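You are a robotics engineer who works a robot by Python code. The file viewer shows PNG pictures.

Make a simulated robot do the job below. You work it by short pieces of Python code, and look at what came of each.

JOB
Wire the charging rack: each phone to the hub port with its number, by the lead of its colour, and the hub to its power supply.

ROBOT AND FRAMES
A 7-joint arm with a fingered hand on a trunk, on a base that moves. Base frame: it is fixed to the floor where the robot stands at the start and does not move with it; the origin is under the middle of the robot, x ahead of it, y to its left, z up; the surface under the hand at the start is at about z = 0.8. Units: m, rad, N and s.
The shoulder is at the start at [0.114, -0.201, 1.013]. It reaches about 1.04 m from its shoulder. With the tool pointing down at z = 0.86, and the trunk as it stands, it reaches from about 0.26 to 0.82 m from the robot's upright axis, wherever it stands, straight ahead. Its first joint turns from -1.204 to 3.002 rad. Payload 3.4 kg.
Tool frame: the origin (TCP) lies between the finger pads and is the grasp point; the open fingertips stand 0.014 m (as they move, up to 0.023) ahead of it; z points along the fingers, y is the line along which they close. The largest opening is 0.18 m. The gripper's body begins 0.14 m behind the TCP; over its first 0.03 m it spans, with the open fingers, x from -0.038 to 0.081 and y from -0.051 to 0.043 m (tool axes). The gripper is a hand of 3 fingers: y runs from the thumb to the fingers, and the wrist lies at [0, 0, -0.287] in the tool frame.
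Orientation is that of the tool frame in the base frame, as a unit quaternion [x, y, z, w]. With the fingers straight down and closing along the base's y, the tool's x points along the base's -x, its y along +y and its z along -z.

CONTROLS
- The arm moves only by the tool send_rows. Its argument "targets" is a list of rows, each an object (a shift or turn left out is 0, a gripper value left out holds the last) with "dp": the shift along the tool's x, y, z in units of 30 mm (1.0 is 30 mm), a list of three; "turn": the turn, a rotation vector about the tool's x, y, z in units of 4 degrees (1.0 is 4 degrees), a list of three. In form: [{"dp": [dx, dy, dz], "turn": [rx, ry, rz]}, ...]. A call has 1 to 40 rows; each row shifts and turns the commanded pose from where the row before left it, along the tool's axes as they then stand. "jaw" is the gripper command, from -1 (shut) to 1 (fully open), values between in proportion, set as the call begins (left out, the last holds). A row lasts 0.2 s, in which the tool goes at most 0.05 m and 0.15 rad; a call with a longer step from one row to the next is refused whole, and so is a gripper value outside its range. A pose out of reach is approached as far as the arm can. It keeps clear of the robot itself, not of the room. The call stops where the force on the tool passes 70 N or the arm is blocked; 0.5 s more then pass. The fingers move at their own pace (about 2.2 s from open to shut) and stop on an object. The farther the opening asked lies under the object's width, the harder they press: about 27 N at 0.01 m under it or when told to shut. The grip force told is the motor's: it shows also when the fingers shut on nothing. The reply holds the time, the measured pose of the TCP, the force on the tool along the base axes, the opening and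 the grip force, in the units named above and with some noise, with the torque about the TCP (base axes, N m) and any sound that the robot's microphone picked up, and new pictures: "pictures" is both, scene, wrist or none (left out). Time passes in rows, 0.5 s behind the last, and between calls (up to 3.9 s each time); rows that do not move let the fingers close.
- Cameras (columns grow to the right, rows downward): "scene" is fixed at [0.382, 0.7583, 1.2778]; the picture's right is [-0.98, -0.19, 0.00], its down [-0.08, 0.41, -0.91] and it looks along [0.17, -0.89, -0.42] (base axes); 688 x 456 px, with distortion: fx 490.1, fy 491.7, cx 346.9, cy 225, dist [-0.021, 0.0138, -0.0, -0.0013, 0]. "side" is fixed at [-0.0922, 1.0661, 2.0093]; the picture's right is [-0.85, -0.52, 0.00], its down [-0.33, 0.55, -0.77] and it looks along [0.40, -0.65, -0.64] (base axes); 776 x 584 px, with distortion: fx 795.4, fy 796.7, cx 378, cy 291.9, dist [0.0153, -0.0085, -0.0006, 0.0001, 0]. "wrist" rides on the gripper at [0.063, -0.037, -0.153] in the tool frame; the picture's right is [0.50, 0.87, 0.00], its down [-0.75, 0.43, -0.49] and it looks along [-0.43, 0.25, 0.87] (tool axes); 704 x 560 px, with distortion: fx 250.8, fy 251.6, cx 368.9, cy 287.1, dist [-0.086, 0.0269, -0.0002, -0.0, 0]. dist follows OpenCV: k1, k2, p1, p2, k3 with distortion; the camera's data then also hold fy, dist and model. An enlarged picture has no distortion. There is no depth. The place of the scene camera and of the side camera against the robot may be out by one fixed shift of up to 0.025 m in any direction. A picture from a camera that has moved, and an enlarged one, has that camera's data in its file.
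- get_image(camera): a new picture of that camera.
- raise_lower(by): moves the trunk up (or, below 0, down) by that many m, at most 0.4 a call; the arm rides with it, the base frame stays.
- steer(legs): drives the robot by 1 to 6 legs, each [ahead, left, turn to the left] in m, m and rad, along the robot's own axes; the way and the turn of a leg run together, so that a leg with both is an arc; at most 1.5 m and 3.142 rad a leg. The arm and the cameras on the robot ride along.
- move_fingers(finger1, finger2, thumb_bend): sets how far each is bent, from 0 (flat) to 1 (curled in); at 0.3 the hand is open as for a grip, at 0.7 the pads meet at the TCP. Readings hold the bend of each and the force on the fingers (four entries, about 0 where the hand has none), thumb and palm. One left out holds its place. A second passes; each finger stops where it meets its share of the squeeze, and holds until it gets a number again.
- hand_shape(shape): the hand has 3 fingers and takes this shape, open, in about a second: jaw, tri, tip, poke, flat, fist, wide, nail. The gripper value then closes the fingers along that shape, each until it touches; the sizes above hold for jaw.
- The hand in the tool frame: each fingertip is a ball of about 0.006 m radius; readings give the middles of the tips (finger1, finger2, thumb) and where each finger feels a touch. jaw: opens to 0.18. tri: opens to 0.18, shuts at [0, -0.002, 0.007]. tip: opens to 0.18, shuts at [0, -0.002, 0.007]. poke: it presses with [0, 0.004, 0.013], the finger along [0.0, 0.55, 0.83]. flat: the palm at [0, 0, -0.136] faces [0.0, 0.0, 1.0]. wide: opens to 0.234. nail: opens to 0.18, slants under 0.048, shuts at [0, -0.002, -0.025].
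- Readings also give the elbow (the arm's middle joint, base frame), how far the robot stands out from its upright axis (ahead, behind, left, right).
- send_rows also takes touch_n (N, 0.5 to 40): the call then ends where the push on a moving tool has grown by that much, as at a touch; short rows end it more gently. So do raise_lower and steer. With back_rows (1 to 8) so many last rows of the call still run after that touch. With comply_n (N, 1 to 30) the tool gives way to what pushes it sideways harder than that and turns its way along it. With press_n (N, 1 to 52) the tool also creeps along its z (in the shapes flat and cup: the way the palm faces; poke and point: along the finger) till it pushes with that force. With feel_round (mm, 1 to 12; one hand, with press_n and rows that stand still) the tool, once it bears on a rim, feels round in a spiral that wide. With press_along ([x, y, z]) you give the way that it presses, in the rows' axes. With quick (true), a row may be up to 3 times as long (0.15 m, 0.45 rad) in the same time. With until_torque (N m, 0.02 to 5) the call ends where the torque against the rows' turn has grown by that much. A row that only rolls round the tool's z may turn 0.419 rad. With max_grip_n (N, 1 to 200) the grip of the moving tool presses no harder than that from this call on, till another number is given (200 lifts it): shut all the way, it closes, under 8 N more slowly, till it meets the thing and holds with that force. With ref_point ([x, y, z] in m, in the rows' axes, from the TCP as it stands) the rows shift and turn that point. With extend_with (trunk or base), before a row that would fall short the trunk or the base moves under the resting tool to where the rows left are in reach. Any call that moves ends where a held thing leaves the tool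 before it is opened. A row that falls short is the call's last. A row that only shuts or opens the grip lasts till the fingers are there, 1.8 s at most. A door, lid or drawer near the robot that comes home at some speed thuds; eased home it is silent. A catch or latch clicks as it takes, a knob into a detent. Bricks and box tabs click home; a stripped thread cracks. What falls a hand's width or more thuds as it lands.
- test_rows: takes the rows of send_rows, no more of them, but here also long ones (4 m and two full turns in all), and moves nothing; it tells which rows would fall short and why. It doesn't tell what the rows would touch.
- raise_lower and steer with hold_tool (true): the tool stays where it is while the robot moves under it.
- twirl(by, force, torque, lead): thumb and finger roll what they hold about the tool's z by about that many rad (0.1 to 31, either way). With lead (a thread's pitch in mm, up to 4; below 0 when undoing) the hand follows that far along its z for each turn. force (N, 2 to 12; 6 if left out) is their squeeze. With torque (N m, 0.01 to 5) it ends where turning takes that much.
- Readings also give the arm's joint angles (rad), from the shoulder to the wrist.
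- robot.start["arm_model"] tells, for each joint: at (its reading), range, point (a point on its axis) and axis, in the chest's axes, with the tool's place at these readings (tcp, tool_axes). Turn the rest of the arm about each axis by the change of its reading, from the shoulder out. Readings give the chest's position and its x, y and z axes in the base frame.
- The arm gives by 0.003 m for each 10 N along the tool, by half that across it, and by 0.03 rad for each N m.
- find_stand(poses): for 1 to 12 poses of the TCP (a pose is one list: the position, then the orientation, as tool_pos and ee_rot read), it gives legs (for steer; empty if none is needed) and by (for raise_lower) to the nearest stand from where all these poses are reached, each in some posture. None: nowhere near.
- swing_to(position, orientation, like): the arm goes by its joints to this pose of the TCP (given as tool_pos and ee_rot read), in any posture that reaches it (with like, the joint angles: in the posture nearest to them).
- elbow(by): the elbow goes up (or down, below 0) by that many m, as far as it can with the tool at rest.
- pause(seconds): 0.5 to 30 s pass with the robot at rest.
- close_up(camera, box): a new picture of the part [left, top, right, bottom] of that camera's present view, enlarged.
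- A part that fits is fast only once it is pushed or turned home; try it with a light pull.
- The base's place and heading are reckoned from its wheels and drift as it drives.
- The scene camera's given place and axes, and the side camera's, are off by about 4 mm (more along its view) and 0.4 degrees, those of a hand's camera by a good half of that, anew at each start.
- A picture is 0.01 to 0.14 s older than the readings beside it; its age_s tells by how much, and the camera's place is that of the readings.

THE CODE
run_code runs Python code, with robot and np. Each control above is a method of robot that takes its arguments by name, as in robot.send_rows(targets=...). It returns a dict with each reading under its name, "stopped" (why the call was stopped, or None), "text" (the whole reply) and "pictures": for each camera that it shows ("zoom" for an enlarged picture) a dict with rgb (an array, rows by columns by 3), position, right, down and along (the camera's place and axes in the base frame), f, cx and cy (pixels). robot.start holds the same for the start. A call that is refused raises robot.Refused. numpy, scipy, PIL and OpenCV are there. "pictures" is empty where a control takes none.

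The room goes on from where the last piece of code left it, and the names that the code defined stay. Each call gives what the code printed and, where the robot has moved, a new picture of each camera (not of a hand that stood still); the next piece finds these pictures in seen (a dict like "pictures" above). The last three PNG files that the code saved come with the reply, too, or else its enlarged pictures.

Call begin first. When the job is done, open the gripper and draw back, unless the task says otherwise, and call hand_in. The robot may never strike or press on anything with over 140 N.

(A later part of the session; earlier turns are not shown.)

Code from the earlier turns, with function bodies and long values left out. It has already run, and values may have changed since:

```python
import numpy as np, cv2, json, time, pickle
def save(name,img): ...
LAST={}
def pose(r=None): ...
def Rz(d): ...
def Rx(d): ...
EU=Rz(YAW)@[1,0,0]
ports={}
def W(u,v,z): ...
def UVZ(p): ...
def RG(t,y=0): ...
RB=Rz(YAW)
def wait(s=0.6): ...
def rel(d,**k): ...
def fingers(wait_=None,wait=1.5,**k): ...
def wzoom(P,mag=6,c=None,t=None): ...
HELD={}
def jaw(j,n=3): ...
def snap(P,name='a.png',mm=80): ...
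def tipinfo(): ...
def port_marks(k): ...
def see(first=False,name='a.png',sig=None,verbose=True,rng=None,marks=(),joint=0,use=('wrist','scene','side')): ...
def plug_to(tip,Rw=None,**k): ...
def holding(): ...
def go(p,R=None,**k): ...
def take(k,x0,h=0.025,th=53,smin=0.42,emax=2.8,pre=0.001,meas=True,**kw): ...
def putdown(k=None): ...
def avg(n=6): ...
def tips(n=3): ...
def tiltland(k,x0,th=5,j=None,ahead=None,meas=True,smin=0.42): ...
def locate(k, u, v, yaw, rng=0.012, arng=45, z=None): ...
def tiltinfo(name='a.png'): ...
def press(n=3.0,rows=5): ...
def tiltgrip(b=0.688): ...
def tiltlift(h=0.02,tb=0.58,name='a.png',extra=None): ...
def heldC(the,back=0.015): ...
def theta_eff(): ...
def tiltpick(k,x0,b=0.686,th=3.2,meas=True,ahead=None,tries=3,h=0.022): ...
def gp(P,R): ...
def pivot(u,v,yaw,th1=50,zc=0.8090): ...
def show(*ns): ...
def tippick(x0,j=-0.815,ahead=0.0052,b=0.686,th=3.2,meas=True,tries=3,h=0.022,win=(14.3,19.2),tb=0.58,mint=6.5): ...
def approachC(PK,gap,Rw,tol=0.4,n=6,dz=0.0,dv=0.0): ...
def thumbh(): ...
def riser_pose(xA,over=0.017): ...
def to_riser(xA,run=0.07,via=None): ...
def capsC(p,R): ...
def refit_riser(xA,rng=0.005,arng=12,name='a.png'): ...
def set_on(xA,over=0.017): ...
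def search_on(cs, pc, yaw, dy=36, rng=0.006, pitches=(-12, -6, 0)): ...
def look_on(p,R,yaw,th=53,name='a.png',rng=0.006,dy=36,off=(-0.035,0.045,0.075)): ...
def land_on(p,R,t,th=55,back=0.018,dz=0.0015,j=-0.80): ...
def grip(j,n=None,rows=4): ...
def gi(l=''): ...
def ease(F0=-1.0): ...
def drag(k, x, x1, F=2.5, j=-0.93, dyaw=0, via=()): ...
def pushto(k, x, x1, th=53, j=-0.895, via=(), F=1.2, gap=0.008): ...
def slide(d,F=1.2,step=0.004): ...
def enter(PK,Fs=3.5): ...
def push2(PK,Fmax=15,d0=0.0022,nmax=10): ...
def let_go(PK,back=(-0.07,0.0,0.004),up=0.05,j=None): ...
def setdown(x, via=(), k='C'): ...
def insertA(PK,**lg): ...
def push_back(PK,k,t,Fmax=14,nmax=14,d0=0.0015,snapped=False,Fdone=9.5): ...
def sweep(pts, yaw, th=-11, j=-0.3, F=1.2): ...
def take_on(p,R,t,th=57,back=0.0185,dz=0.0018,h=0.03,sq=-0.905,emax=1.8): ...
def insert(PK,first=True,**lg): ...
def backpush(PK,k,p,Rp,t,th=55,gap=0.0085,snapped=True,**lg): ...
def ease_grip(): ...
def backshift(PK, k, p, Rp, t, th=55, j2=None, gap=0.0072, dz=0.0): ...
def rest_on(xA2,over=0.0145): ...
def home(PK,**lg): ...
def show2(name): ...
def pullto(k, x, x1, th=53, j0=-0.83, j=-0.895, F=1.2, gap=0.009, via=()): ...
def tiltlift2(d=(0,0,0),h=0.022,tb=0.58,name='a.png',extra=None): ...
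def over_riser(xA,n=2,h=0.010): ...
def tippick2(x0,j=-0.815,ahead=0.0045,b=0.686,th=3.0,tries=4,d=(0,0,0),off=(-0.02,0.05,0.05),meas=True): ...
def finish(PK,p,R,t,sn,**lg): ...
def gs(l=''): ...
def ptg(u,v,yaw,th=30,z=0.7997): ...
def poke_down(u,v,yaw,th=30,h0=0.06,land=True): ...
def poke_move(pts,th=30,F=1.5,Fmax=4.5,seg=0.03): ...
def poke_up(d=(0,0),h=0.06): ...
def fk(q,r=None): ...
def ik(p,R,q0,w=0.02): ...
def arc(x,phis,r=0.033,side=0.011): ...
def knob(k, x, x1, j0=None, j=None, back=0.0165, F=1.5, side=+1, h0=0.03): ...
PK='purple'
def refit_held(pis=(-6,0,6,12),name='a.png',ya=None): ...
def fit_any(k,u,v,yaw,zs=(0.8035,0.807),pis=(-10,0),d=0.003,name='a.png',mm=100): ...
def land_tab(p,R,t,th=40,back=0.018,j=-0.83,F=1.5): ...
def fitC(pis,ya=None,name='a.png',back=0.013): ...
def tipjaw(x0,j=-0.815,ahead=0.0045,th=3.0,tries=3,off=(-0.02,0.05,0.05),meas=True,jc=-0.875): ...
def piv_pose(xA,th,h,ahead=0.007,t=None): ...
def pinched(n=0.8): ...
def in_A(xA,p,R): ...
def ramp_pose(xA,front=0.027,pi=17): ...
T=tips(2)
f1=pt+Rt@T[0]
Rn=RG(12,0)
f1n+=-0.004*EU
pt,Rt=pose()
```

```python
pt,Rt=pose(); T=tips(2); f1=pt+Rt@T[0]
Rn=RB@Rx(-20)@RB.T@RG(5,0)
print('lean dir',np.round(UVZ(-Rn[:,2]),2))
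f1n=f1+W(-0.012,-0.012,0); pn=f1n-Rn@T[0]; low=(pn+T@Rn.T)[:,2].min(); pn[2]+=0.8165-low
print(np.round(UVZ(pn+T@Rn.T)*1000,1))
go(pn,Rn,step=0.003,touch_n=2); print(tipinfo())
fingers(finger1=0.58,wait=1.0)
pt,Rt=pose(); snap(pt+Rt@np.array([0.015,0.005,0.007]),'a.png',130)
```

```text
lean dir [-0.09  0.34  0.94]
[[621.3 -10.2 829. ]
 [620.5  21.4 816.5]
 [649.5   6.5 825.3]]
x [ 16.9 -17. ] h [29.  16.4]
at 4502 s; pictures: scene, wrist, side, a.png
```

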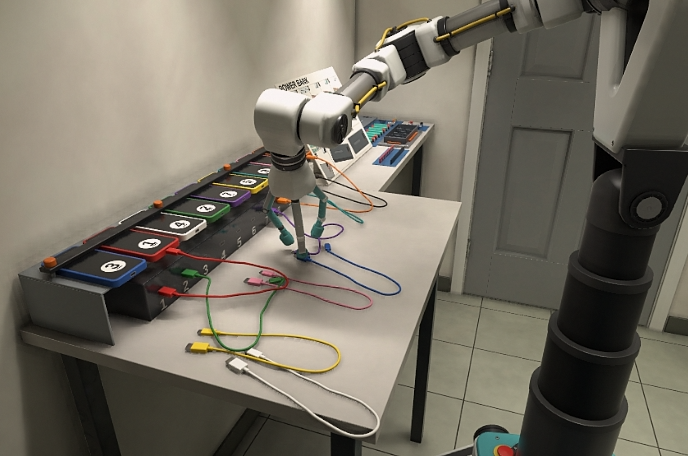

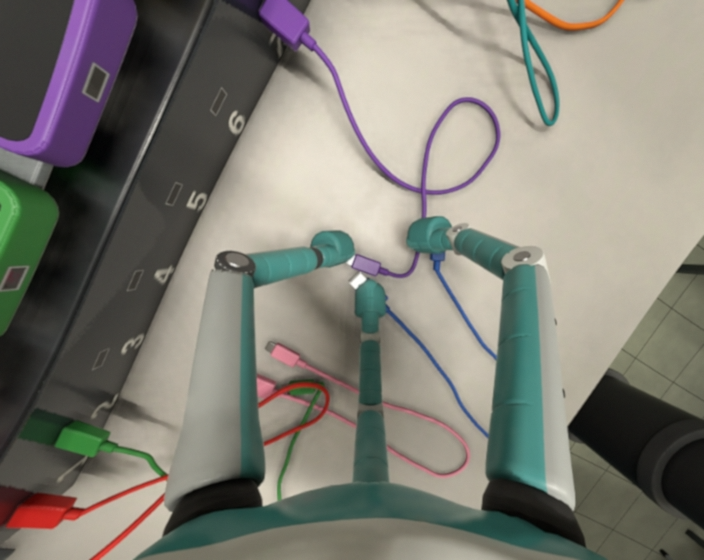

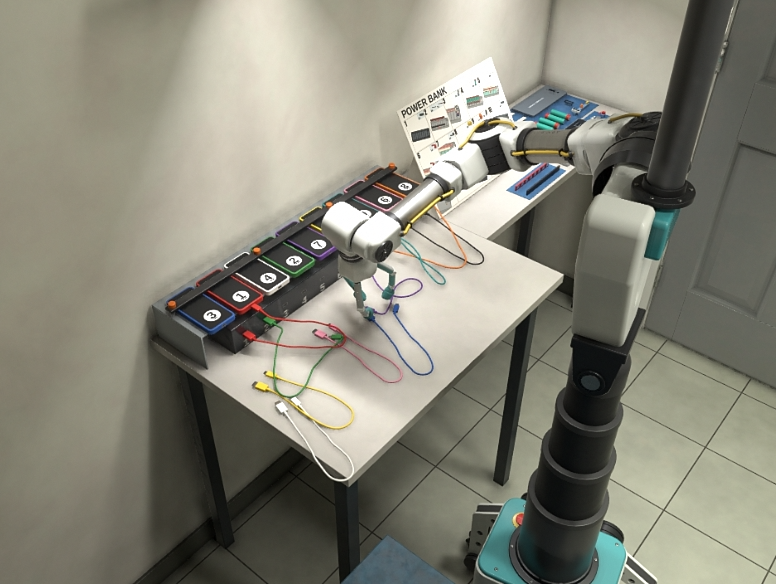

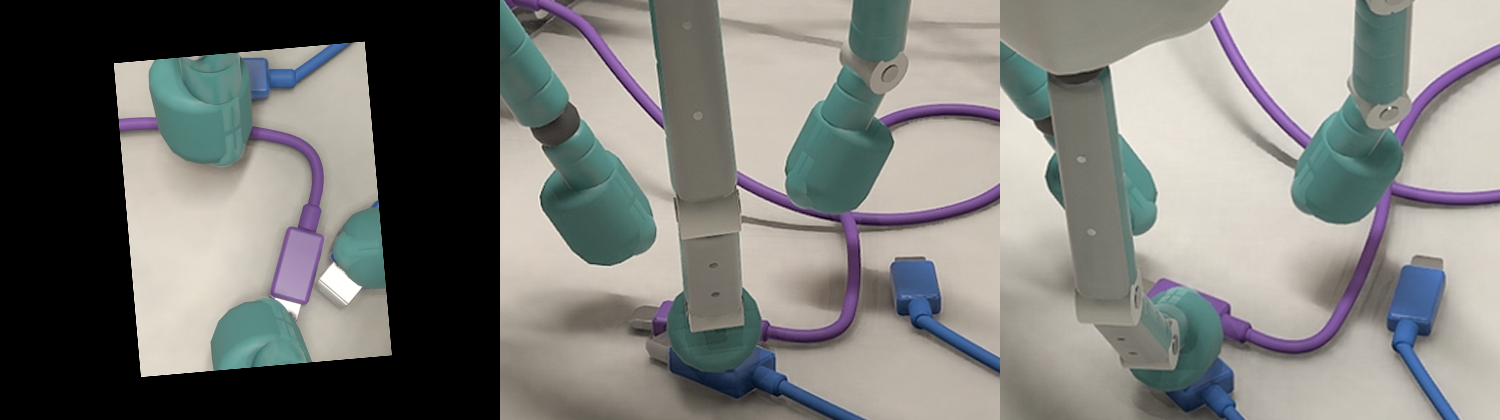

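```python
rel([0,0,0.03],step=0.005,lrn=False,w=0); jaw(-0.7)
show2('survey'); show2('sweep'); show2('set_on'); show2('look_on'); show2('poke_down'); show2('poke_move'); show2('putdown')
R=RG(20,0); go(W(0.61,0.06,0.875),R,step=0.01)
xC,s=locate('C',0.645,0.010,20,0.012,20); xA,s=locate('A',0.628,0.024,-14,0.008,10)
z=wzoom(W(0.62,0.0,0.803),2.2); save('a.png',z['rgb'])
```

```text
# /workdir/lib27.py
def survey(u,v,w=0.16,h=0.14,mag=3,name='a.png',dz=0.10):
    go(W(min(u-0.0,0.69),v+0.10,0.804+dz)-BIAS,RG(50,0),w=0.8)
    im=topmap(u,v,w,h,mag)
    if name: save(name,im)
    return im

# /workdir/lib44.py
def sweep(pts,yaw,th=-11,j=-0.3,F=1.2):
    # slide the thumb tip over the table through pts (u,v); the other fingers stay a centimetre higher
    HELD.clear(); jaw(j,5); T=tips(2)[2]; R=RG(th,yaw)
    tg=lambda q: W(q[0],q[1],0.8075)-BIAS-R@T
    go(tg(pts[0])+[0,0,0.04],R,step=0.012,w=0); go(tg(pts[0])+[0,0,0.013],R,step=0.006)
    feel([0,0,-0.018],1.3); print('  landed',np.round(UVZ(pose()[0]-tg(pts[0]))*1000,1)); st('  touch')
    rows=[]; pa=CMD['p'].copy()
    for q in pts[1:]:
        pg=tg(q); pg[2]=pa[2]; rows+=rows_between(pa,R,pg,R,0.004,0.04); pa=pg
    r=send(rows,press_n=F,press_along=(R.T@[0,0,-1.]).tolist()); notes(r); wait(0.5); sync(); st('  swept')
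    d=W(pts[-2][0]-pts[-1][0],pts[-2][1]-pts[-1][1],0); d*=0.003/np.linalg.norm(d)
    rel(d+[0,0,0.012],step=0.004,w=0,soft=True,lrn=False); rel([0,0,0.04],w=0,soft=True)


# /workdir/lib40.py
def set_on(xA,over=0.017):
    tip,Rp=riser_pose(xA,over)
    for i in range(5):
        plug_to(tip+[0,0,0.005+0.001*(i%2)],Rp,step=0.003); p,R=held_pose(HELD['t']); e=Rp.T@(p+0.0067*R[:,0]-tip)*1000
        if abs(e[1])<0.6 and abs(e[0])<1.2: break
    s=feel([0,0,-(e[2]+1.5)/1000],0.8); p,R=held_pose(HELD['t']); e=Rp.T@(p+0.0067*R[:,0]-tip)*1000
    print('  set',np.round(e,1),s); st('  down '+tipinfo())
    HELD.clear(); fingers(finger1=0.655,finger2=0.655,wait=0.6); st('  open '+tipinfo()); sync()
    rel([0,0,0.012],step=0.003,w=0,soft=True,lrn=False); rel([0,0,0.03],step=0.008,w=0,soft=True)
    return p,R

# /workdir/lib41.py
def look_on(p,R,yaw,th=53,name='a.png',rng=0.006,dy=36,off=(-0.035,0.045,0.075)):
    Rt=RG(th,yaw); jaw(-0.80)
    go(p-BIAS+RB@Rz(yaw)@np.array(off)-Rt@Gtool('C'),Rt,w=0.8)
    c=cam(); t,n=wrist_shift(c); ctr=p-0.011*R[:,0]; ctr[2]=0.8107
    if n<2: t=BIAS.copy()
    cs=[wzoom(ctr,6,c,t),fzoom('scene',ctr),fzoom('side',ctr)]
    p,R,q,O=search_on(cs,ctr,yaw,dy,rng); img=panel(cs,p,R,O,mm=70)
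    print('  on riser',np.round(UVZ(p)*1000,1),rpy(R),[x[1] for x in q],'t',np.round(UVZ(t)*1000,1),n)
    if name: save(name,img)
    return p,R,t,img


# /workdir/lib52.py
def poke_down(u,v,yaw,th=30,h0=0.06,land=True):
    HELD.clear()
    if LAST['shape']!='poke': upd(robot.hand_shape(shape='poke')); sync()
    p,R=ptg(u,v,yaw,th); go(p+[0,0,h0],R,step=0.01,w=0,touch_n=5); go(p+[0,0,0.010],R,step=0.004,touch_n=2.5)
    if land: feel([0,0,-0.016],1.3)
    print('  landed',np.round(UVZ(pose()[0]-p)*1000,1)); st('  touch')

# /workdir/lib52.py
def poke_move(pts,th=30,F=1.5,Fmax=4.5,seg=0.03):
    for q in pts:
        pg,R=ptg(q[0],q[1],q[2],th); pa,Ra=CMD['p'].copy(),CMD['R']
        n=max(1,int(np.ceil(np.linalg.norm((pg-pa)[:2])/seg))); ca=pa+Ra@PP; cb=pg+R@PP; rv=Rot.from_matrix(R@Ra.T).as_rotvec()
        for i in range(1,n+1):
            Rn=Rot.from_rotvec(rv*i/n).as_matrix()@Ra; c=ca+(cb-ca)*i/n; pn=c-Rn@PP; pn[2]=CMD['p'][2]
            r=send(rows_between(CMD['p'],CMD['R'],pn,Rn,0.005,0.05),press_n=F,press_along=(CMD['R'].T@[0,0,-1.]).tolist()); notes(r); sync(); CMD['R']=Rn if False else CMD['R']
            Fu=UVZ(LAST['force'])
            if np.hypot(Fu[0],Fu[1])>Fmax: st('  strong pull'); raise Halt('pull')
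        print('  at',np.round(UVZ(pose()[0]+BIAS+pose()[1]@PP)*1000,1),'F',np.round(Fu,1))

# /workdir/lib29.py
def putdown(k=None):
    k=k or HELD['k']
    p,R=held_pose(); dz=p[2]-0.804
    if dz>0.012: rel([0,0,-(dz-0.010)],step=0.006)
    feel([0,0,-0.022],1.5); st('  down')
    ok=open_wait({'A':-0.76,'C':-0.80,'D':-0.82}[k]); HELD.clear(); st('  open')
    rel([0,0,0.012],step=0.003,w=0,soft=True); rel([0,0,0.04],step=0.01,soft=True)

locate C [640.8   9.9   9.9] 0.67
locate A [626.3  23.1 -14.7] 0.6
at 4508 s; pictures: scene, wrist, side, a.png
```

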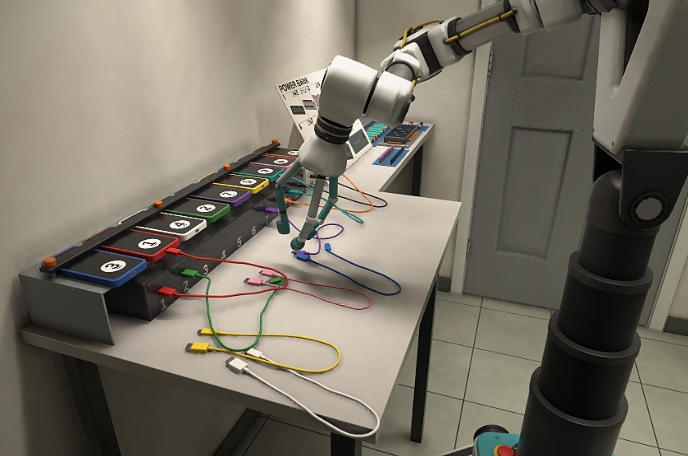

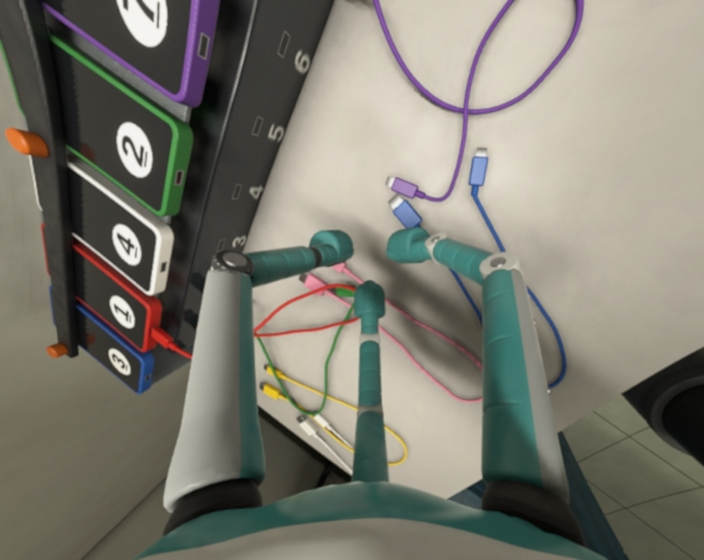

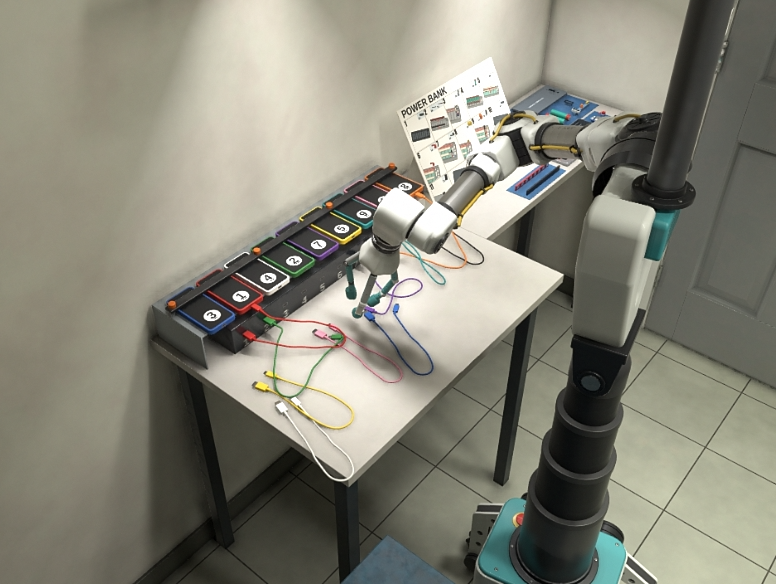

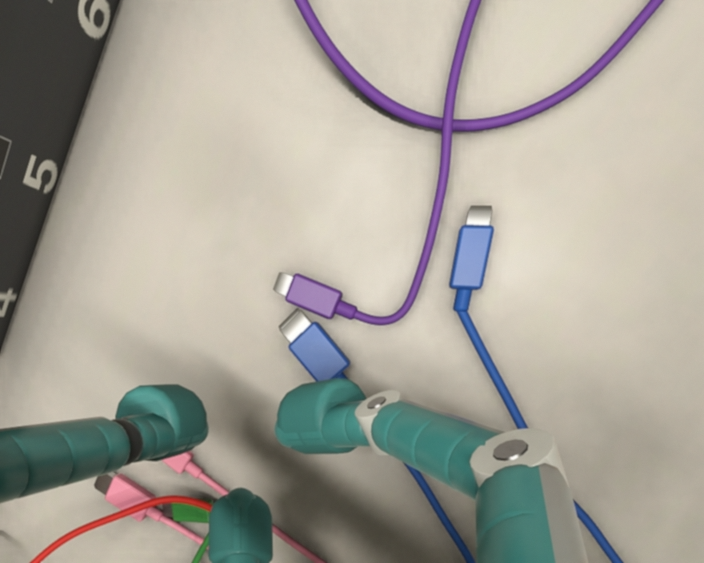

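```python
sweep([(0.614,0.0265),(0.616,0.050),(0.648,0.056)],0,F=2.0)
jaw(-0.7); go(W(0.61,0.09,0.875),RG(20,0),step=0.01)
xC,s=locate('C',xC[0],xC[1],xC[2],0.006,12); xA,s=locate('A',0.658,0.055,0,0.014,35)
z=wzoom(W(0.63,0.03,0.803),2.2); save('a.png',z['rgb'])
```

```text
landed [ 1.1 -1.   8.9]
  touch p [579.6  26.3 829.8] F [0.1 0.2 0.2] b [0.56, 0.56, 0.56] ff [0.0, 0.0, 0.6] touch [None, None, [-0.2, -40.5, 14.1]]
  swept p [612.6  57.1 822.1] F [0.  0.3 0. ] b [0.56, 0.56, 0.56] ff [0.1, 0.0, 0.1] touch []
locate C [640.    8.3   9.3] 0.64
locate A [638.8  40.7   7.1] 0.1
at 4528 s; pictures: scene, wrist, side, a.png
```

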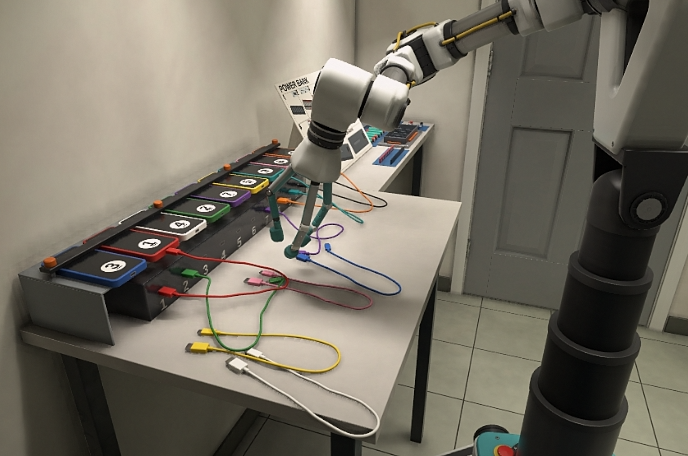

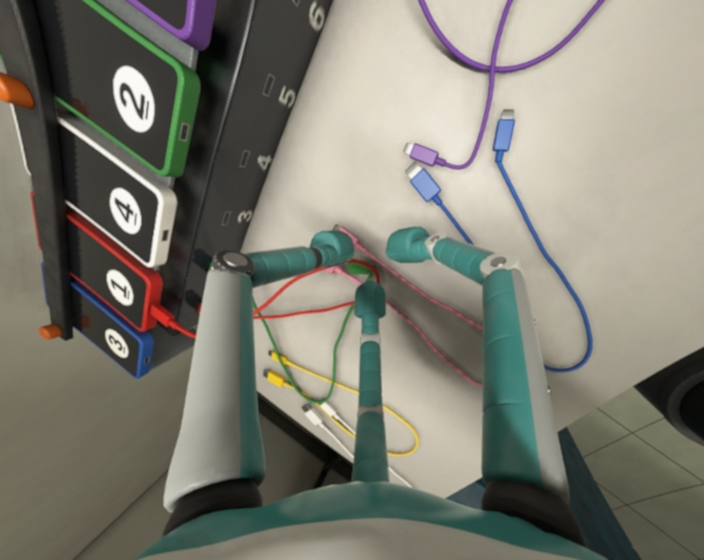

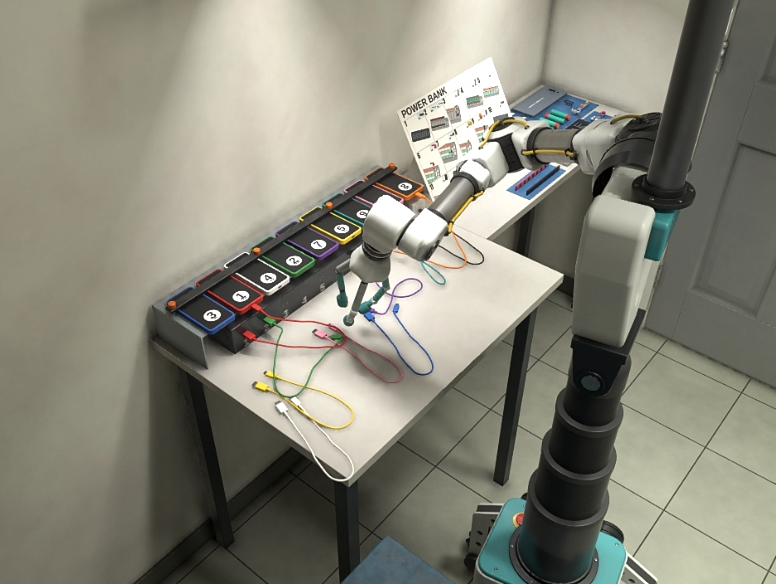

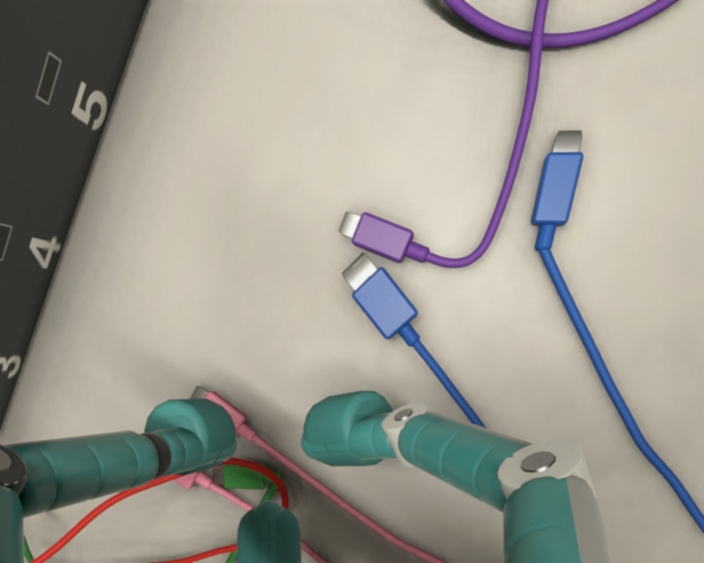

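```python
xA,s=locate('A',0.6263,0.0231,-14.7,0.006,10)
out=take('A',xA,h=0.010,th=36,back=0.016)
plug_to(W(0.640,0.045,0.812),RB@Rz(-5),step=0.005,w=0); plug_to(W(0.672,0.052,0.812),RB@Rz(8),step=0.005)
putdown()
jaw(-0.7); go(W(0.61,0.09,0.875),RG(20,0),step=0.01)
xC,s=locate('C',xC[0],xC[1],xC[2],0.008,16); xA,s=locate('A',0.662,0.051,5,0.010,20)
z=wzoom(W(0.63,0.03,0.803),2.2); save('a.png',z['rgb'])
```

```text
locate A [625.7  22.2 -16.3] 0.63
fit A [627.1  22.7 -16.2] 0.62
  landed [-0.8 -0.4  0.9] x [ 12.5 -13.8] h [8.1 8. ]
  touch p [612.6  26.5 817.9] F [ 0.7 -0.4  2.3] b [0.66, 0.66, 0.66] ff [1.1, 2.3, 0.0] touch [[9.7, 8.5, 10.5], [-10.9, 9.8, 13.4], None]
  sq x [ 13.5 -13.7] h [7.2 7.8] p [613.1  27.4 818.4] F [ 0.7 -0.6  3. ] b [0.66, 0.66, 0.67] ff [4.3, 2.9, 0.0] touch [[9.9, 10.1, 11.9], [-9.0, 9.9, 10.4], None]
  lifted p [613.2  25.9 827.5] F [0.  0.2 0.1] b [0.67, 0.67, 0.67] ff [5.9, 5.9, 0.0] touch [[7.6, 6.6, 7.6], [-7.9, 6.5, 7.2], None]
  t [1.1 0.  0.2] 4 tip [640.43  20.21 811.56] rpy [ -0.8   0.8 -15.9] slip [ 2.5  1.7 -3. ] [0.46, 0.56, 0.53]
  grip in plug frame [-19.1  -1.7   6. ]
  down p [644.4  47.5 817.9] F [0.1 0.5 0.5] b [0.67, 0.67, 0.67] ff [12.3, 12.5, 0.0] touch [[8.2, 5.9, 7.2], [-7.9, 5.8, 6.5], None]
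  open p [643.8  47.8 819.1] F [-0.5  1.1  3.4] b [0.65, 0.65, 0.65] ff [3.6, 0.0, 0.0] touch [[12.5, 11.1, 13.9], None, None]
locate C [640.9   3.7   2.1] 0.65
locate A [659.   48.8   0.1] 0.63
at 4569 s; pictures: scene, wrist, side, a.png
```

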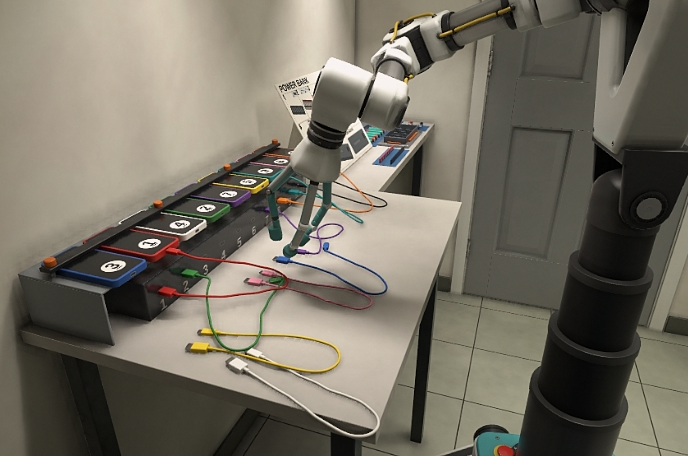

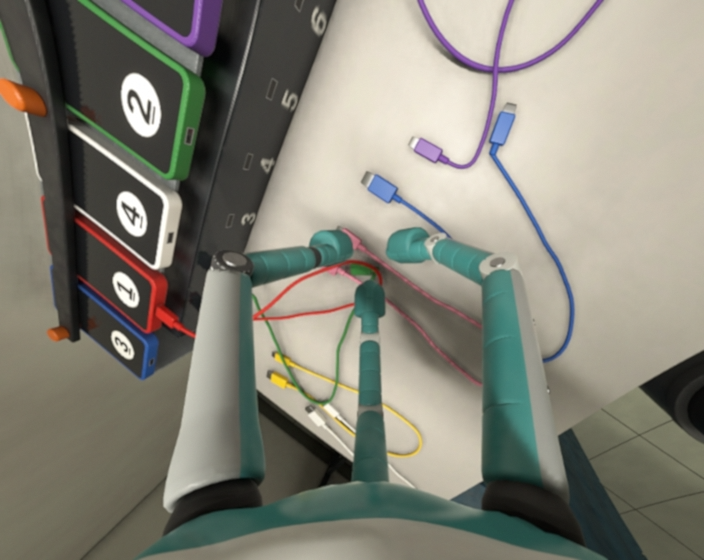

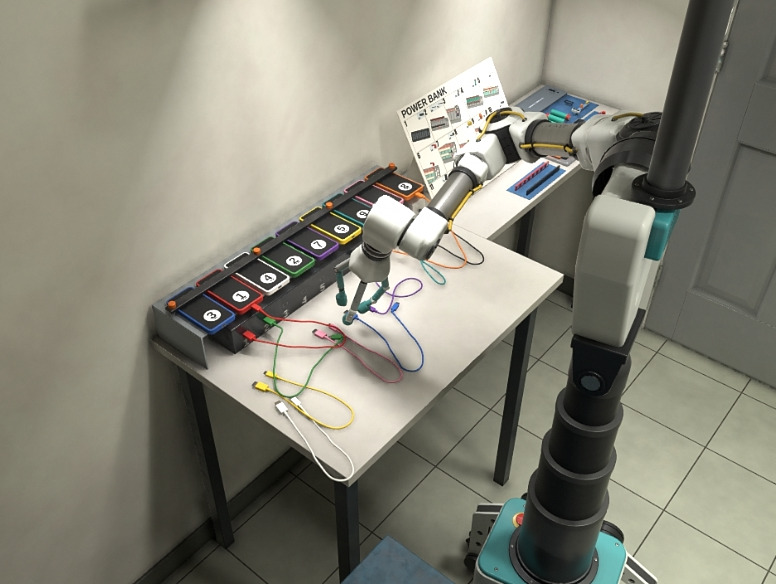

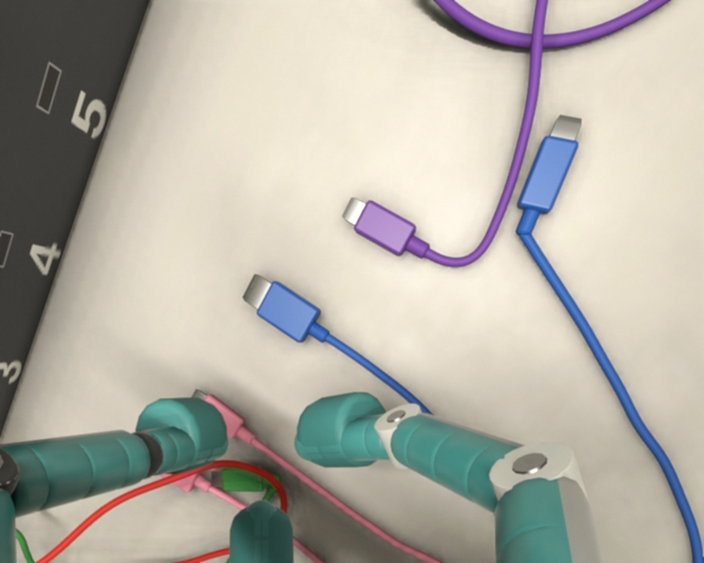

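```python
out=tippick2(xC); im=HELD['img']
xA2=over_riser(xA)
```

```text
fit C [643.3   4.5   2.8] 0.62
  refit [-2.8  0.  -0. ] 0.48
  landed [-0.3  0.3  1.7] x [ 12.9 -11.8] h [10.7 10.2]
  touch p [628.5   4.2 817.7] F [ 0.5 -0.   1.4] b [0.66, 0.66, 0.66] ff [0.1, 0.0, 1.3] touch [None, None, [1.4, -14.7, 13.6]]
  pressed x [ 12.9 -11.8] h [10.3  9.8] p [628.8   4.3 817.3] F [ 1.1 -0.1  2.3] b [0.66, 0.66, 0.66] ff [0.2, 0.0, 3.0] touch [None, None, [0.2, -14.7, 12.4]]
  tilt [0.4 6.  2.8] [0.46, 0.42, 0.47] tips in plug frame [[-18.8, -12.0, 6.4], [-19.8, 12.7, 5.6], [2.3, 1.3, 10.3]]
  again [641.3   4.3   4.9] 0.48
  refit [-1.1  0.4 -1.6] 0.49
  landed [-0.2  0.2  1.9] x [ 13.  -12.6] h [10.7 11.1]
  touch p [627.7   3.7 817.8] F [ 0.5 -0.5  1. ] b [0.66, 0.67, 0.66] ff [0.1, 0.0, 1.3] touch [None, None, [1.5, -13.9, 13.5]]
  pressed x [ 13.  -12.6] h [10.3 10.8] p [628.    3.7 817.5] F [1.2 0.6 2.3] b [0.66, 0.67, 0.66] ff [0.0, 0.1, 2.9] touch [None, None, [-0.4, -13.5, 13.7]]
  tilt [0.5 5.1 3.2] [0.44, 0.41, 0.46] tips in plug frame [[-18.9, -10.2, 7.0], [-19.8, 11.2, 6.6], [-1.1, 1.2, 9.2]]
  again [640.4   3.9   2.7] 0.52
  refit [-1.3  0.2 -0.2] 0.51
  landed [0.5 0.5 0.4] x [ 13.  -13.4] h [7.9 8.3]
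  touch p [628.2   4.1 816.4] F [0.4 0.7 0.9] b [0.66, 0.66, 0.66] ff [0.0, 0.1, 1.0] touch [None, None, [0.0, -12.6, 11.9]]
  pressed x [ 13.  -13.1] h [6. 8.] p [629.    4.2 814.5] F [0.7 0.2 3. ] b [0.66, 0.67, 0.66] ff [0.8, 0.0, 2.3] touch [[10.7, 9.9, 13.3], None, [-0.9, -11.5, 11.3]]
  tilt [ 2.1 11.6  1.8] [0.46, 0.36, 0.51] tips in plug frame [[-16.3, -13.0, 2.8], [-17.2, 12.4, 1.7], [4.6, -0.3, 6.6]]
  closed x [ 10.7 -10.1] h [7.2 7.6] p [628.6   6.  814.2] F [-0.1 -0.2  2.5] b [0.67, 0.67, 0.66] ff [3.8, 3.7, 1.8] touch [[6.3, 6.3, 8.2], [-6.3, 7.1, 8.6], [0.2, -12.2, 11.6]]
  up x [ 10.4 -10. ] h [14.4 13.9] p [627.9   4.6 820.7] F [0.  0.1 0.1] b [0.68, 0.68, 0.66] ff [3.8, 3.8, 0.2] touch [[6.0, 4.3, 7.2], [-5.8, 3.9, 6.9], None]
  up x [ 10.4 -11.1] h [27.4 28.7] p [627.5   5.  835.2] F [ 0.2 -0.3 -0. ] b [0.68, 0.67, 0.57] ff [4.3, 4.2, 0.0] touch [[5.2, 6.4, 8.4], [-5.0, 5.6, 7.0], None]
  t [1.7 1.5 0.1] 2 tip [645.47   7.89 819.49] rpy [ 2.  18.   4.6] slip [ 0.4  0.  -1.8] [0.45, 0.49, 0.5]
  grip [-16.5   0.5   1.3]
  t [1.4 0.5 0.3] 3 tip [655.68  50.56 819.03] rpy [0.9 0.9 1.1] slip [-0.3  2.  -1.6] [0.5, 0.66, 0.58]
  riser [661.   49.1  -0.1] 0.54
  t [0.6 1.  0.6] 3 tip [657.46  48.77 821.63] rpy [ 1.   0.3 -0.1] slip [ 0.7 -0.3 -0.6] [0.49, 0.67, 0.62]
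  riser [661.   49.2  -0.1] 0.53
at 4642 s; pictures: scene, wrist, side, a.png
```

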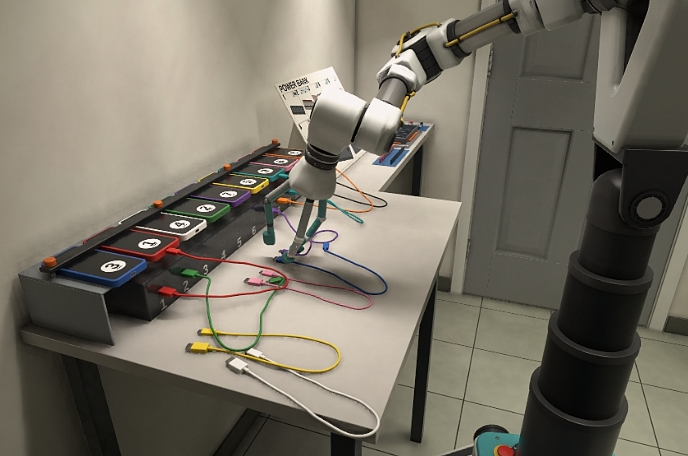

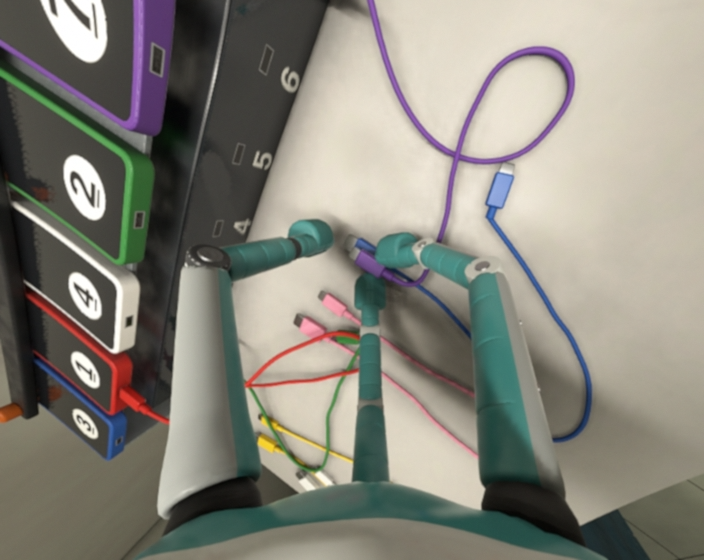

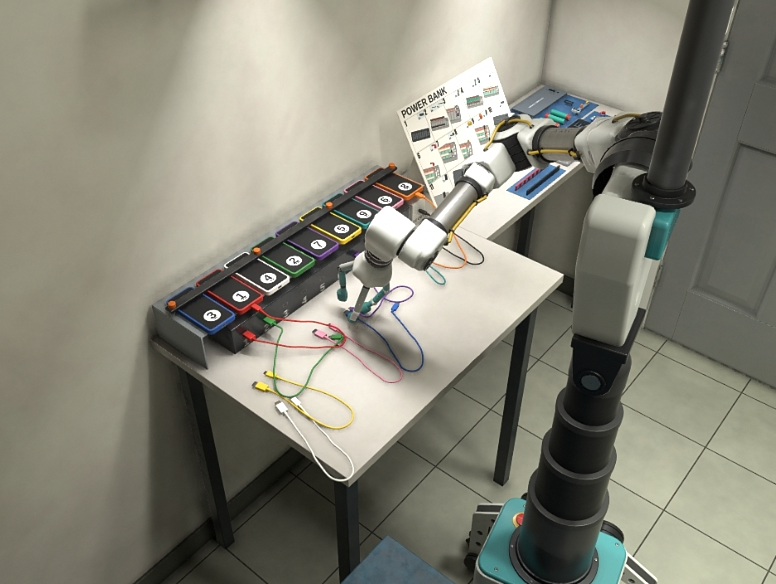

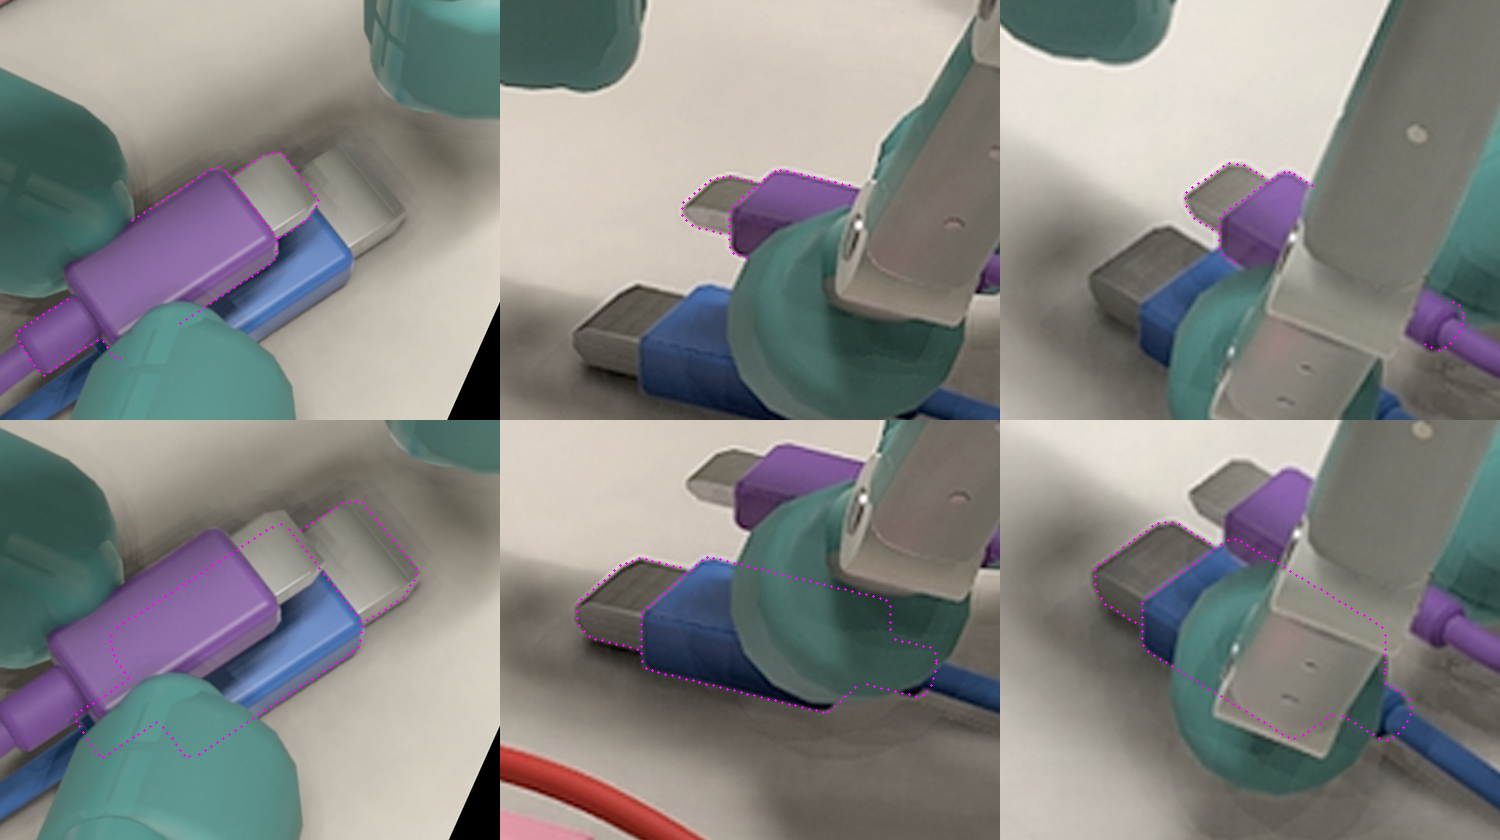

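```python
p,R,t=rest_on(xA2,over=0.013)
```

```text
set [-0.3  2.  -0.5] None
  down x [ 10.4 -11.1] h [12.9 12.5] p [634.5  49.3 821.2] F [-0.3 -0.   0.1] b [0.68, 0.67, 0.57] ff [4.1, 4.2, 0.0] touch [[5.5, 6.3, 8.4], [-6.7, 5.7, 7.6], None]
  open x [ 15.1 -14.2] h [11.2 11.3] p [634.5  49.2 821.3] F [ 0.2 -0.4  0. ] b [0.65, 0.65, 0.57] ff [0.0, 0.1, 0.0] touch []
  on riser [658.8  51.2 807.6] [13.9 -1.8 -0.3] [0.3, 0.48, 0.54] t [ 0.7  0.  -0. ] 4
  C front in A frame [-2.3  2.   4.2] pinch [-20.2   2.1   3.7]
at 4657 s; pictures: scene, wrist, side, a.png
```

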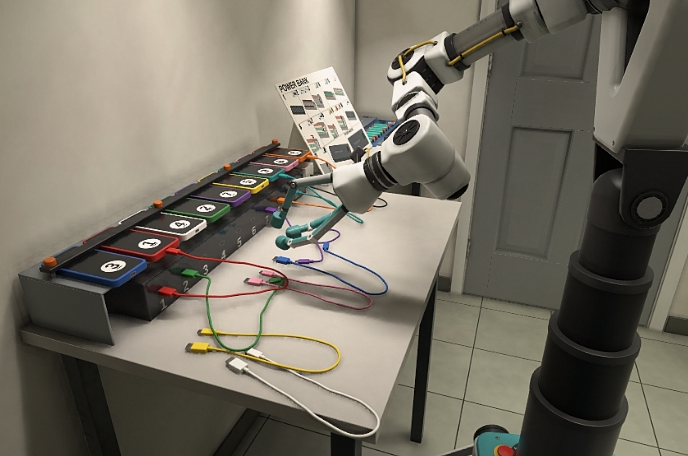

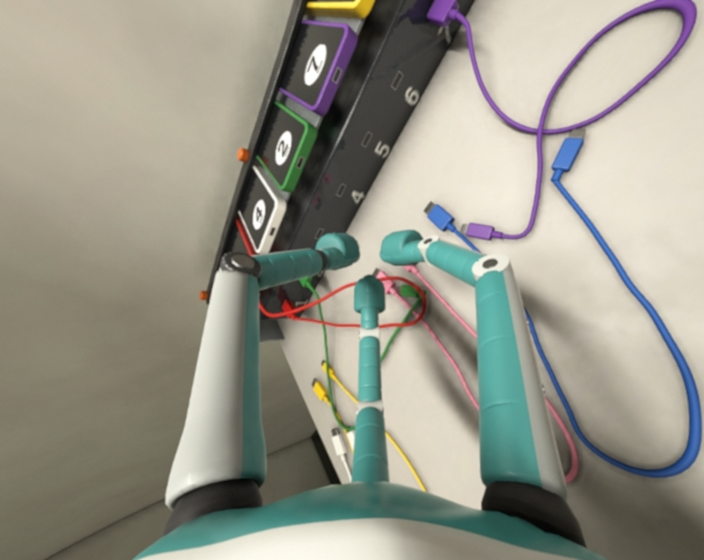

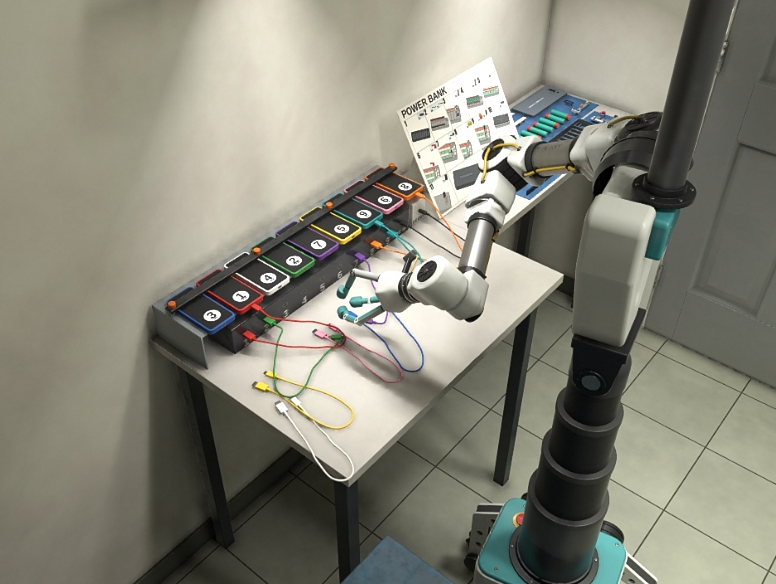

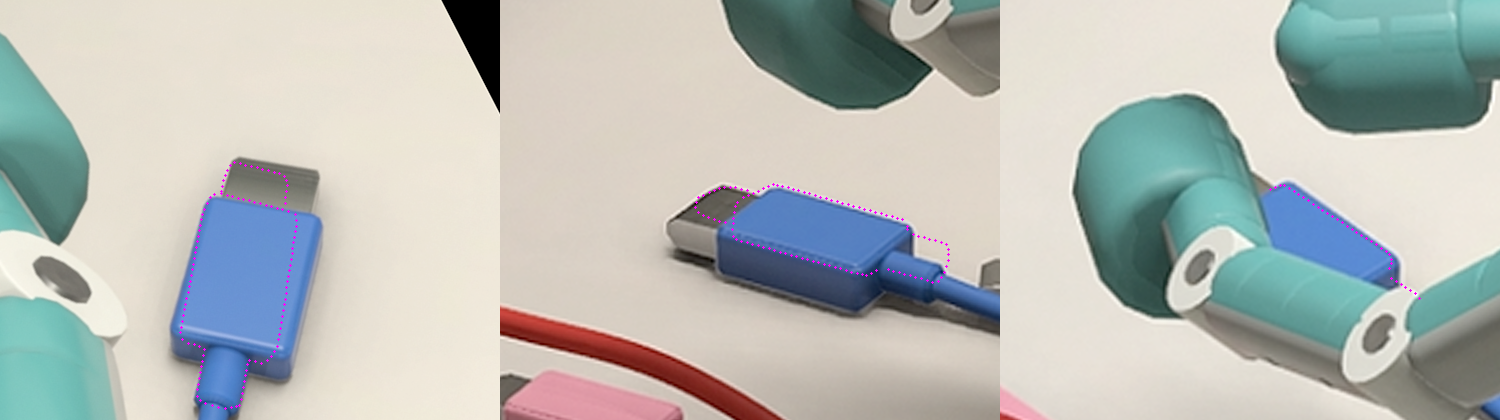

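```python
go(W(0.58,0.10,0.865),RG(20,10),step=0.01)
xC,s=locate('C',0.612,0.040,30,0.014,25); xA,s=locate('A',0.660,0.049,0,0.006,10)
p,R,t=fit_any('C',xC[0],xC[1],xC[2],zs=(0.803,0.805),pis=(-6,0),mm=130)
```

```text
locate C [617.2  43.1  22.9] 0.65
locate A [658.6  48.5  -4.1] 0.62
  pose [619.3  44.  802.1] [-3.1  0.8 22.7] [0.61, 0.51, 0.56] [1.9 0.8 1.2] 3
at 4659 s; pictures: scene, wrist, side, a.png
```

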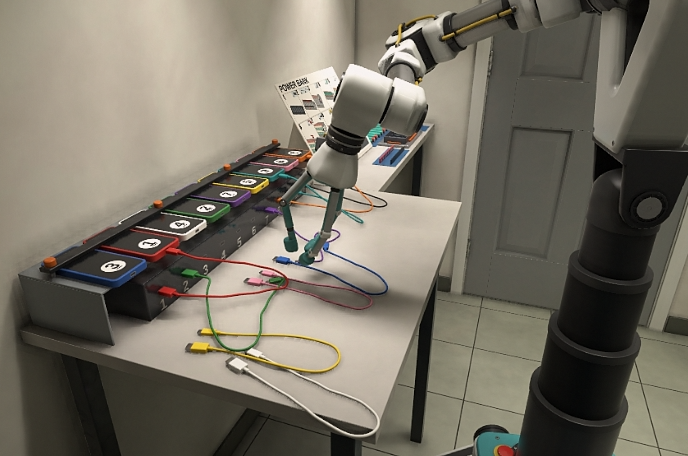

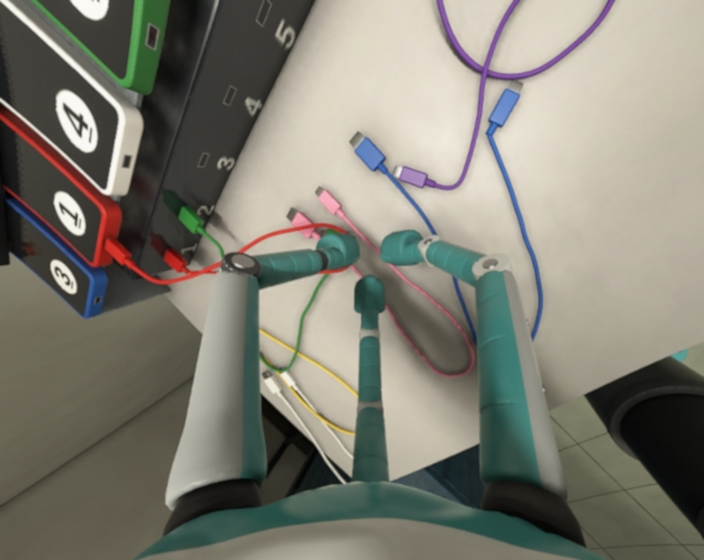

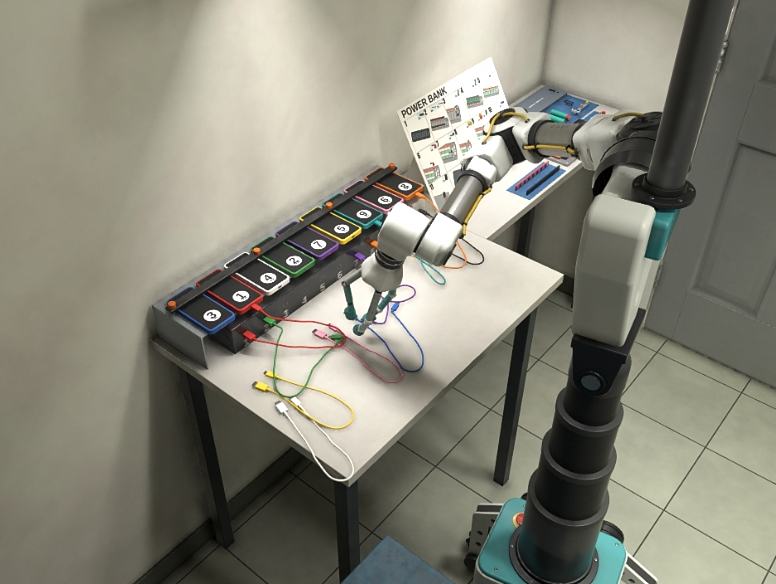

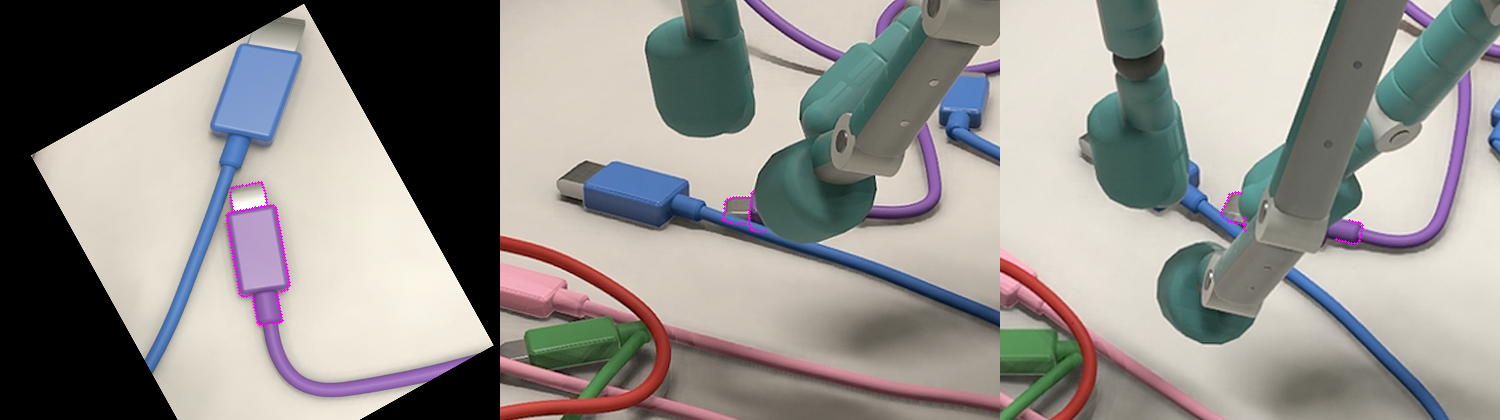

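```python
sweep([(0.588,0.048),(0.602,0.0545),(0.606,0.068)],0,F=1.5)
jaw(-0.7); go(W(0.58,0.10,0.865),RG(20,10),step=0.01)
xC,s=locate('C',xC[0],xC[1],xC[2],0.008,16); xA,s=locate('A',0.658,0.052,-12,0.010,20)
z=wzoom(W(0.62,0.05,0.803),2.5); save('a.png',z['rgb'])
```

```text
landed [ 0.  -0.4 -0.2]
  touch p [553.2  47.5 821.2] F [ 0.2 -0.1  0.7] b [0.56, 0.56, 0.56] ff [0.0, 0.1, 0.4] touch [None, None, [1.6, -40.3, 14.0]]
  swept p [570.2  68.4 821.6] F [-0.5 -0.5  0.8] b [0.56, 0.56, 0.56] ff [0.0, 0.0, 0.5] touch [None, None, [1.0, -40.8, 14.1]]
locate C [617.6  42.5  22.7] 0.65
locate A [671.5  52.9 -12.5] 0.6
at 4680 s; pictures: scene, wrist, side, a.png
```

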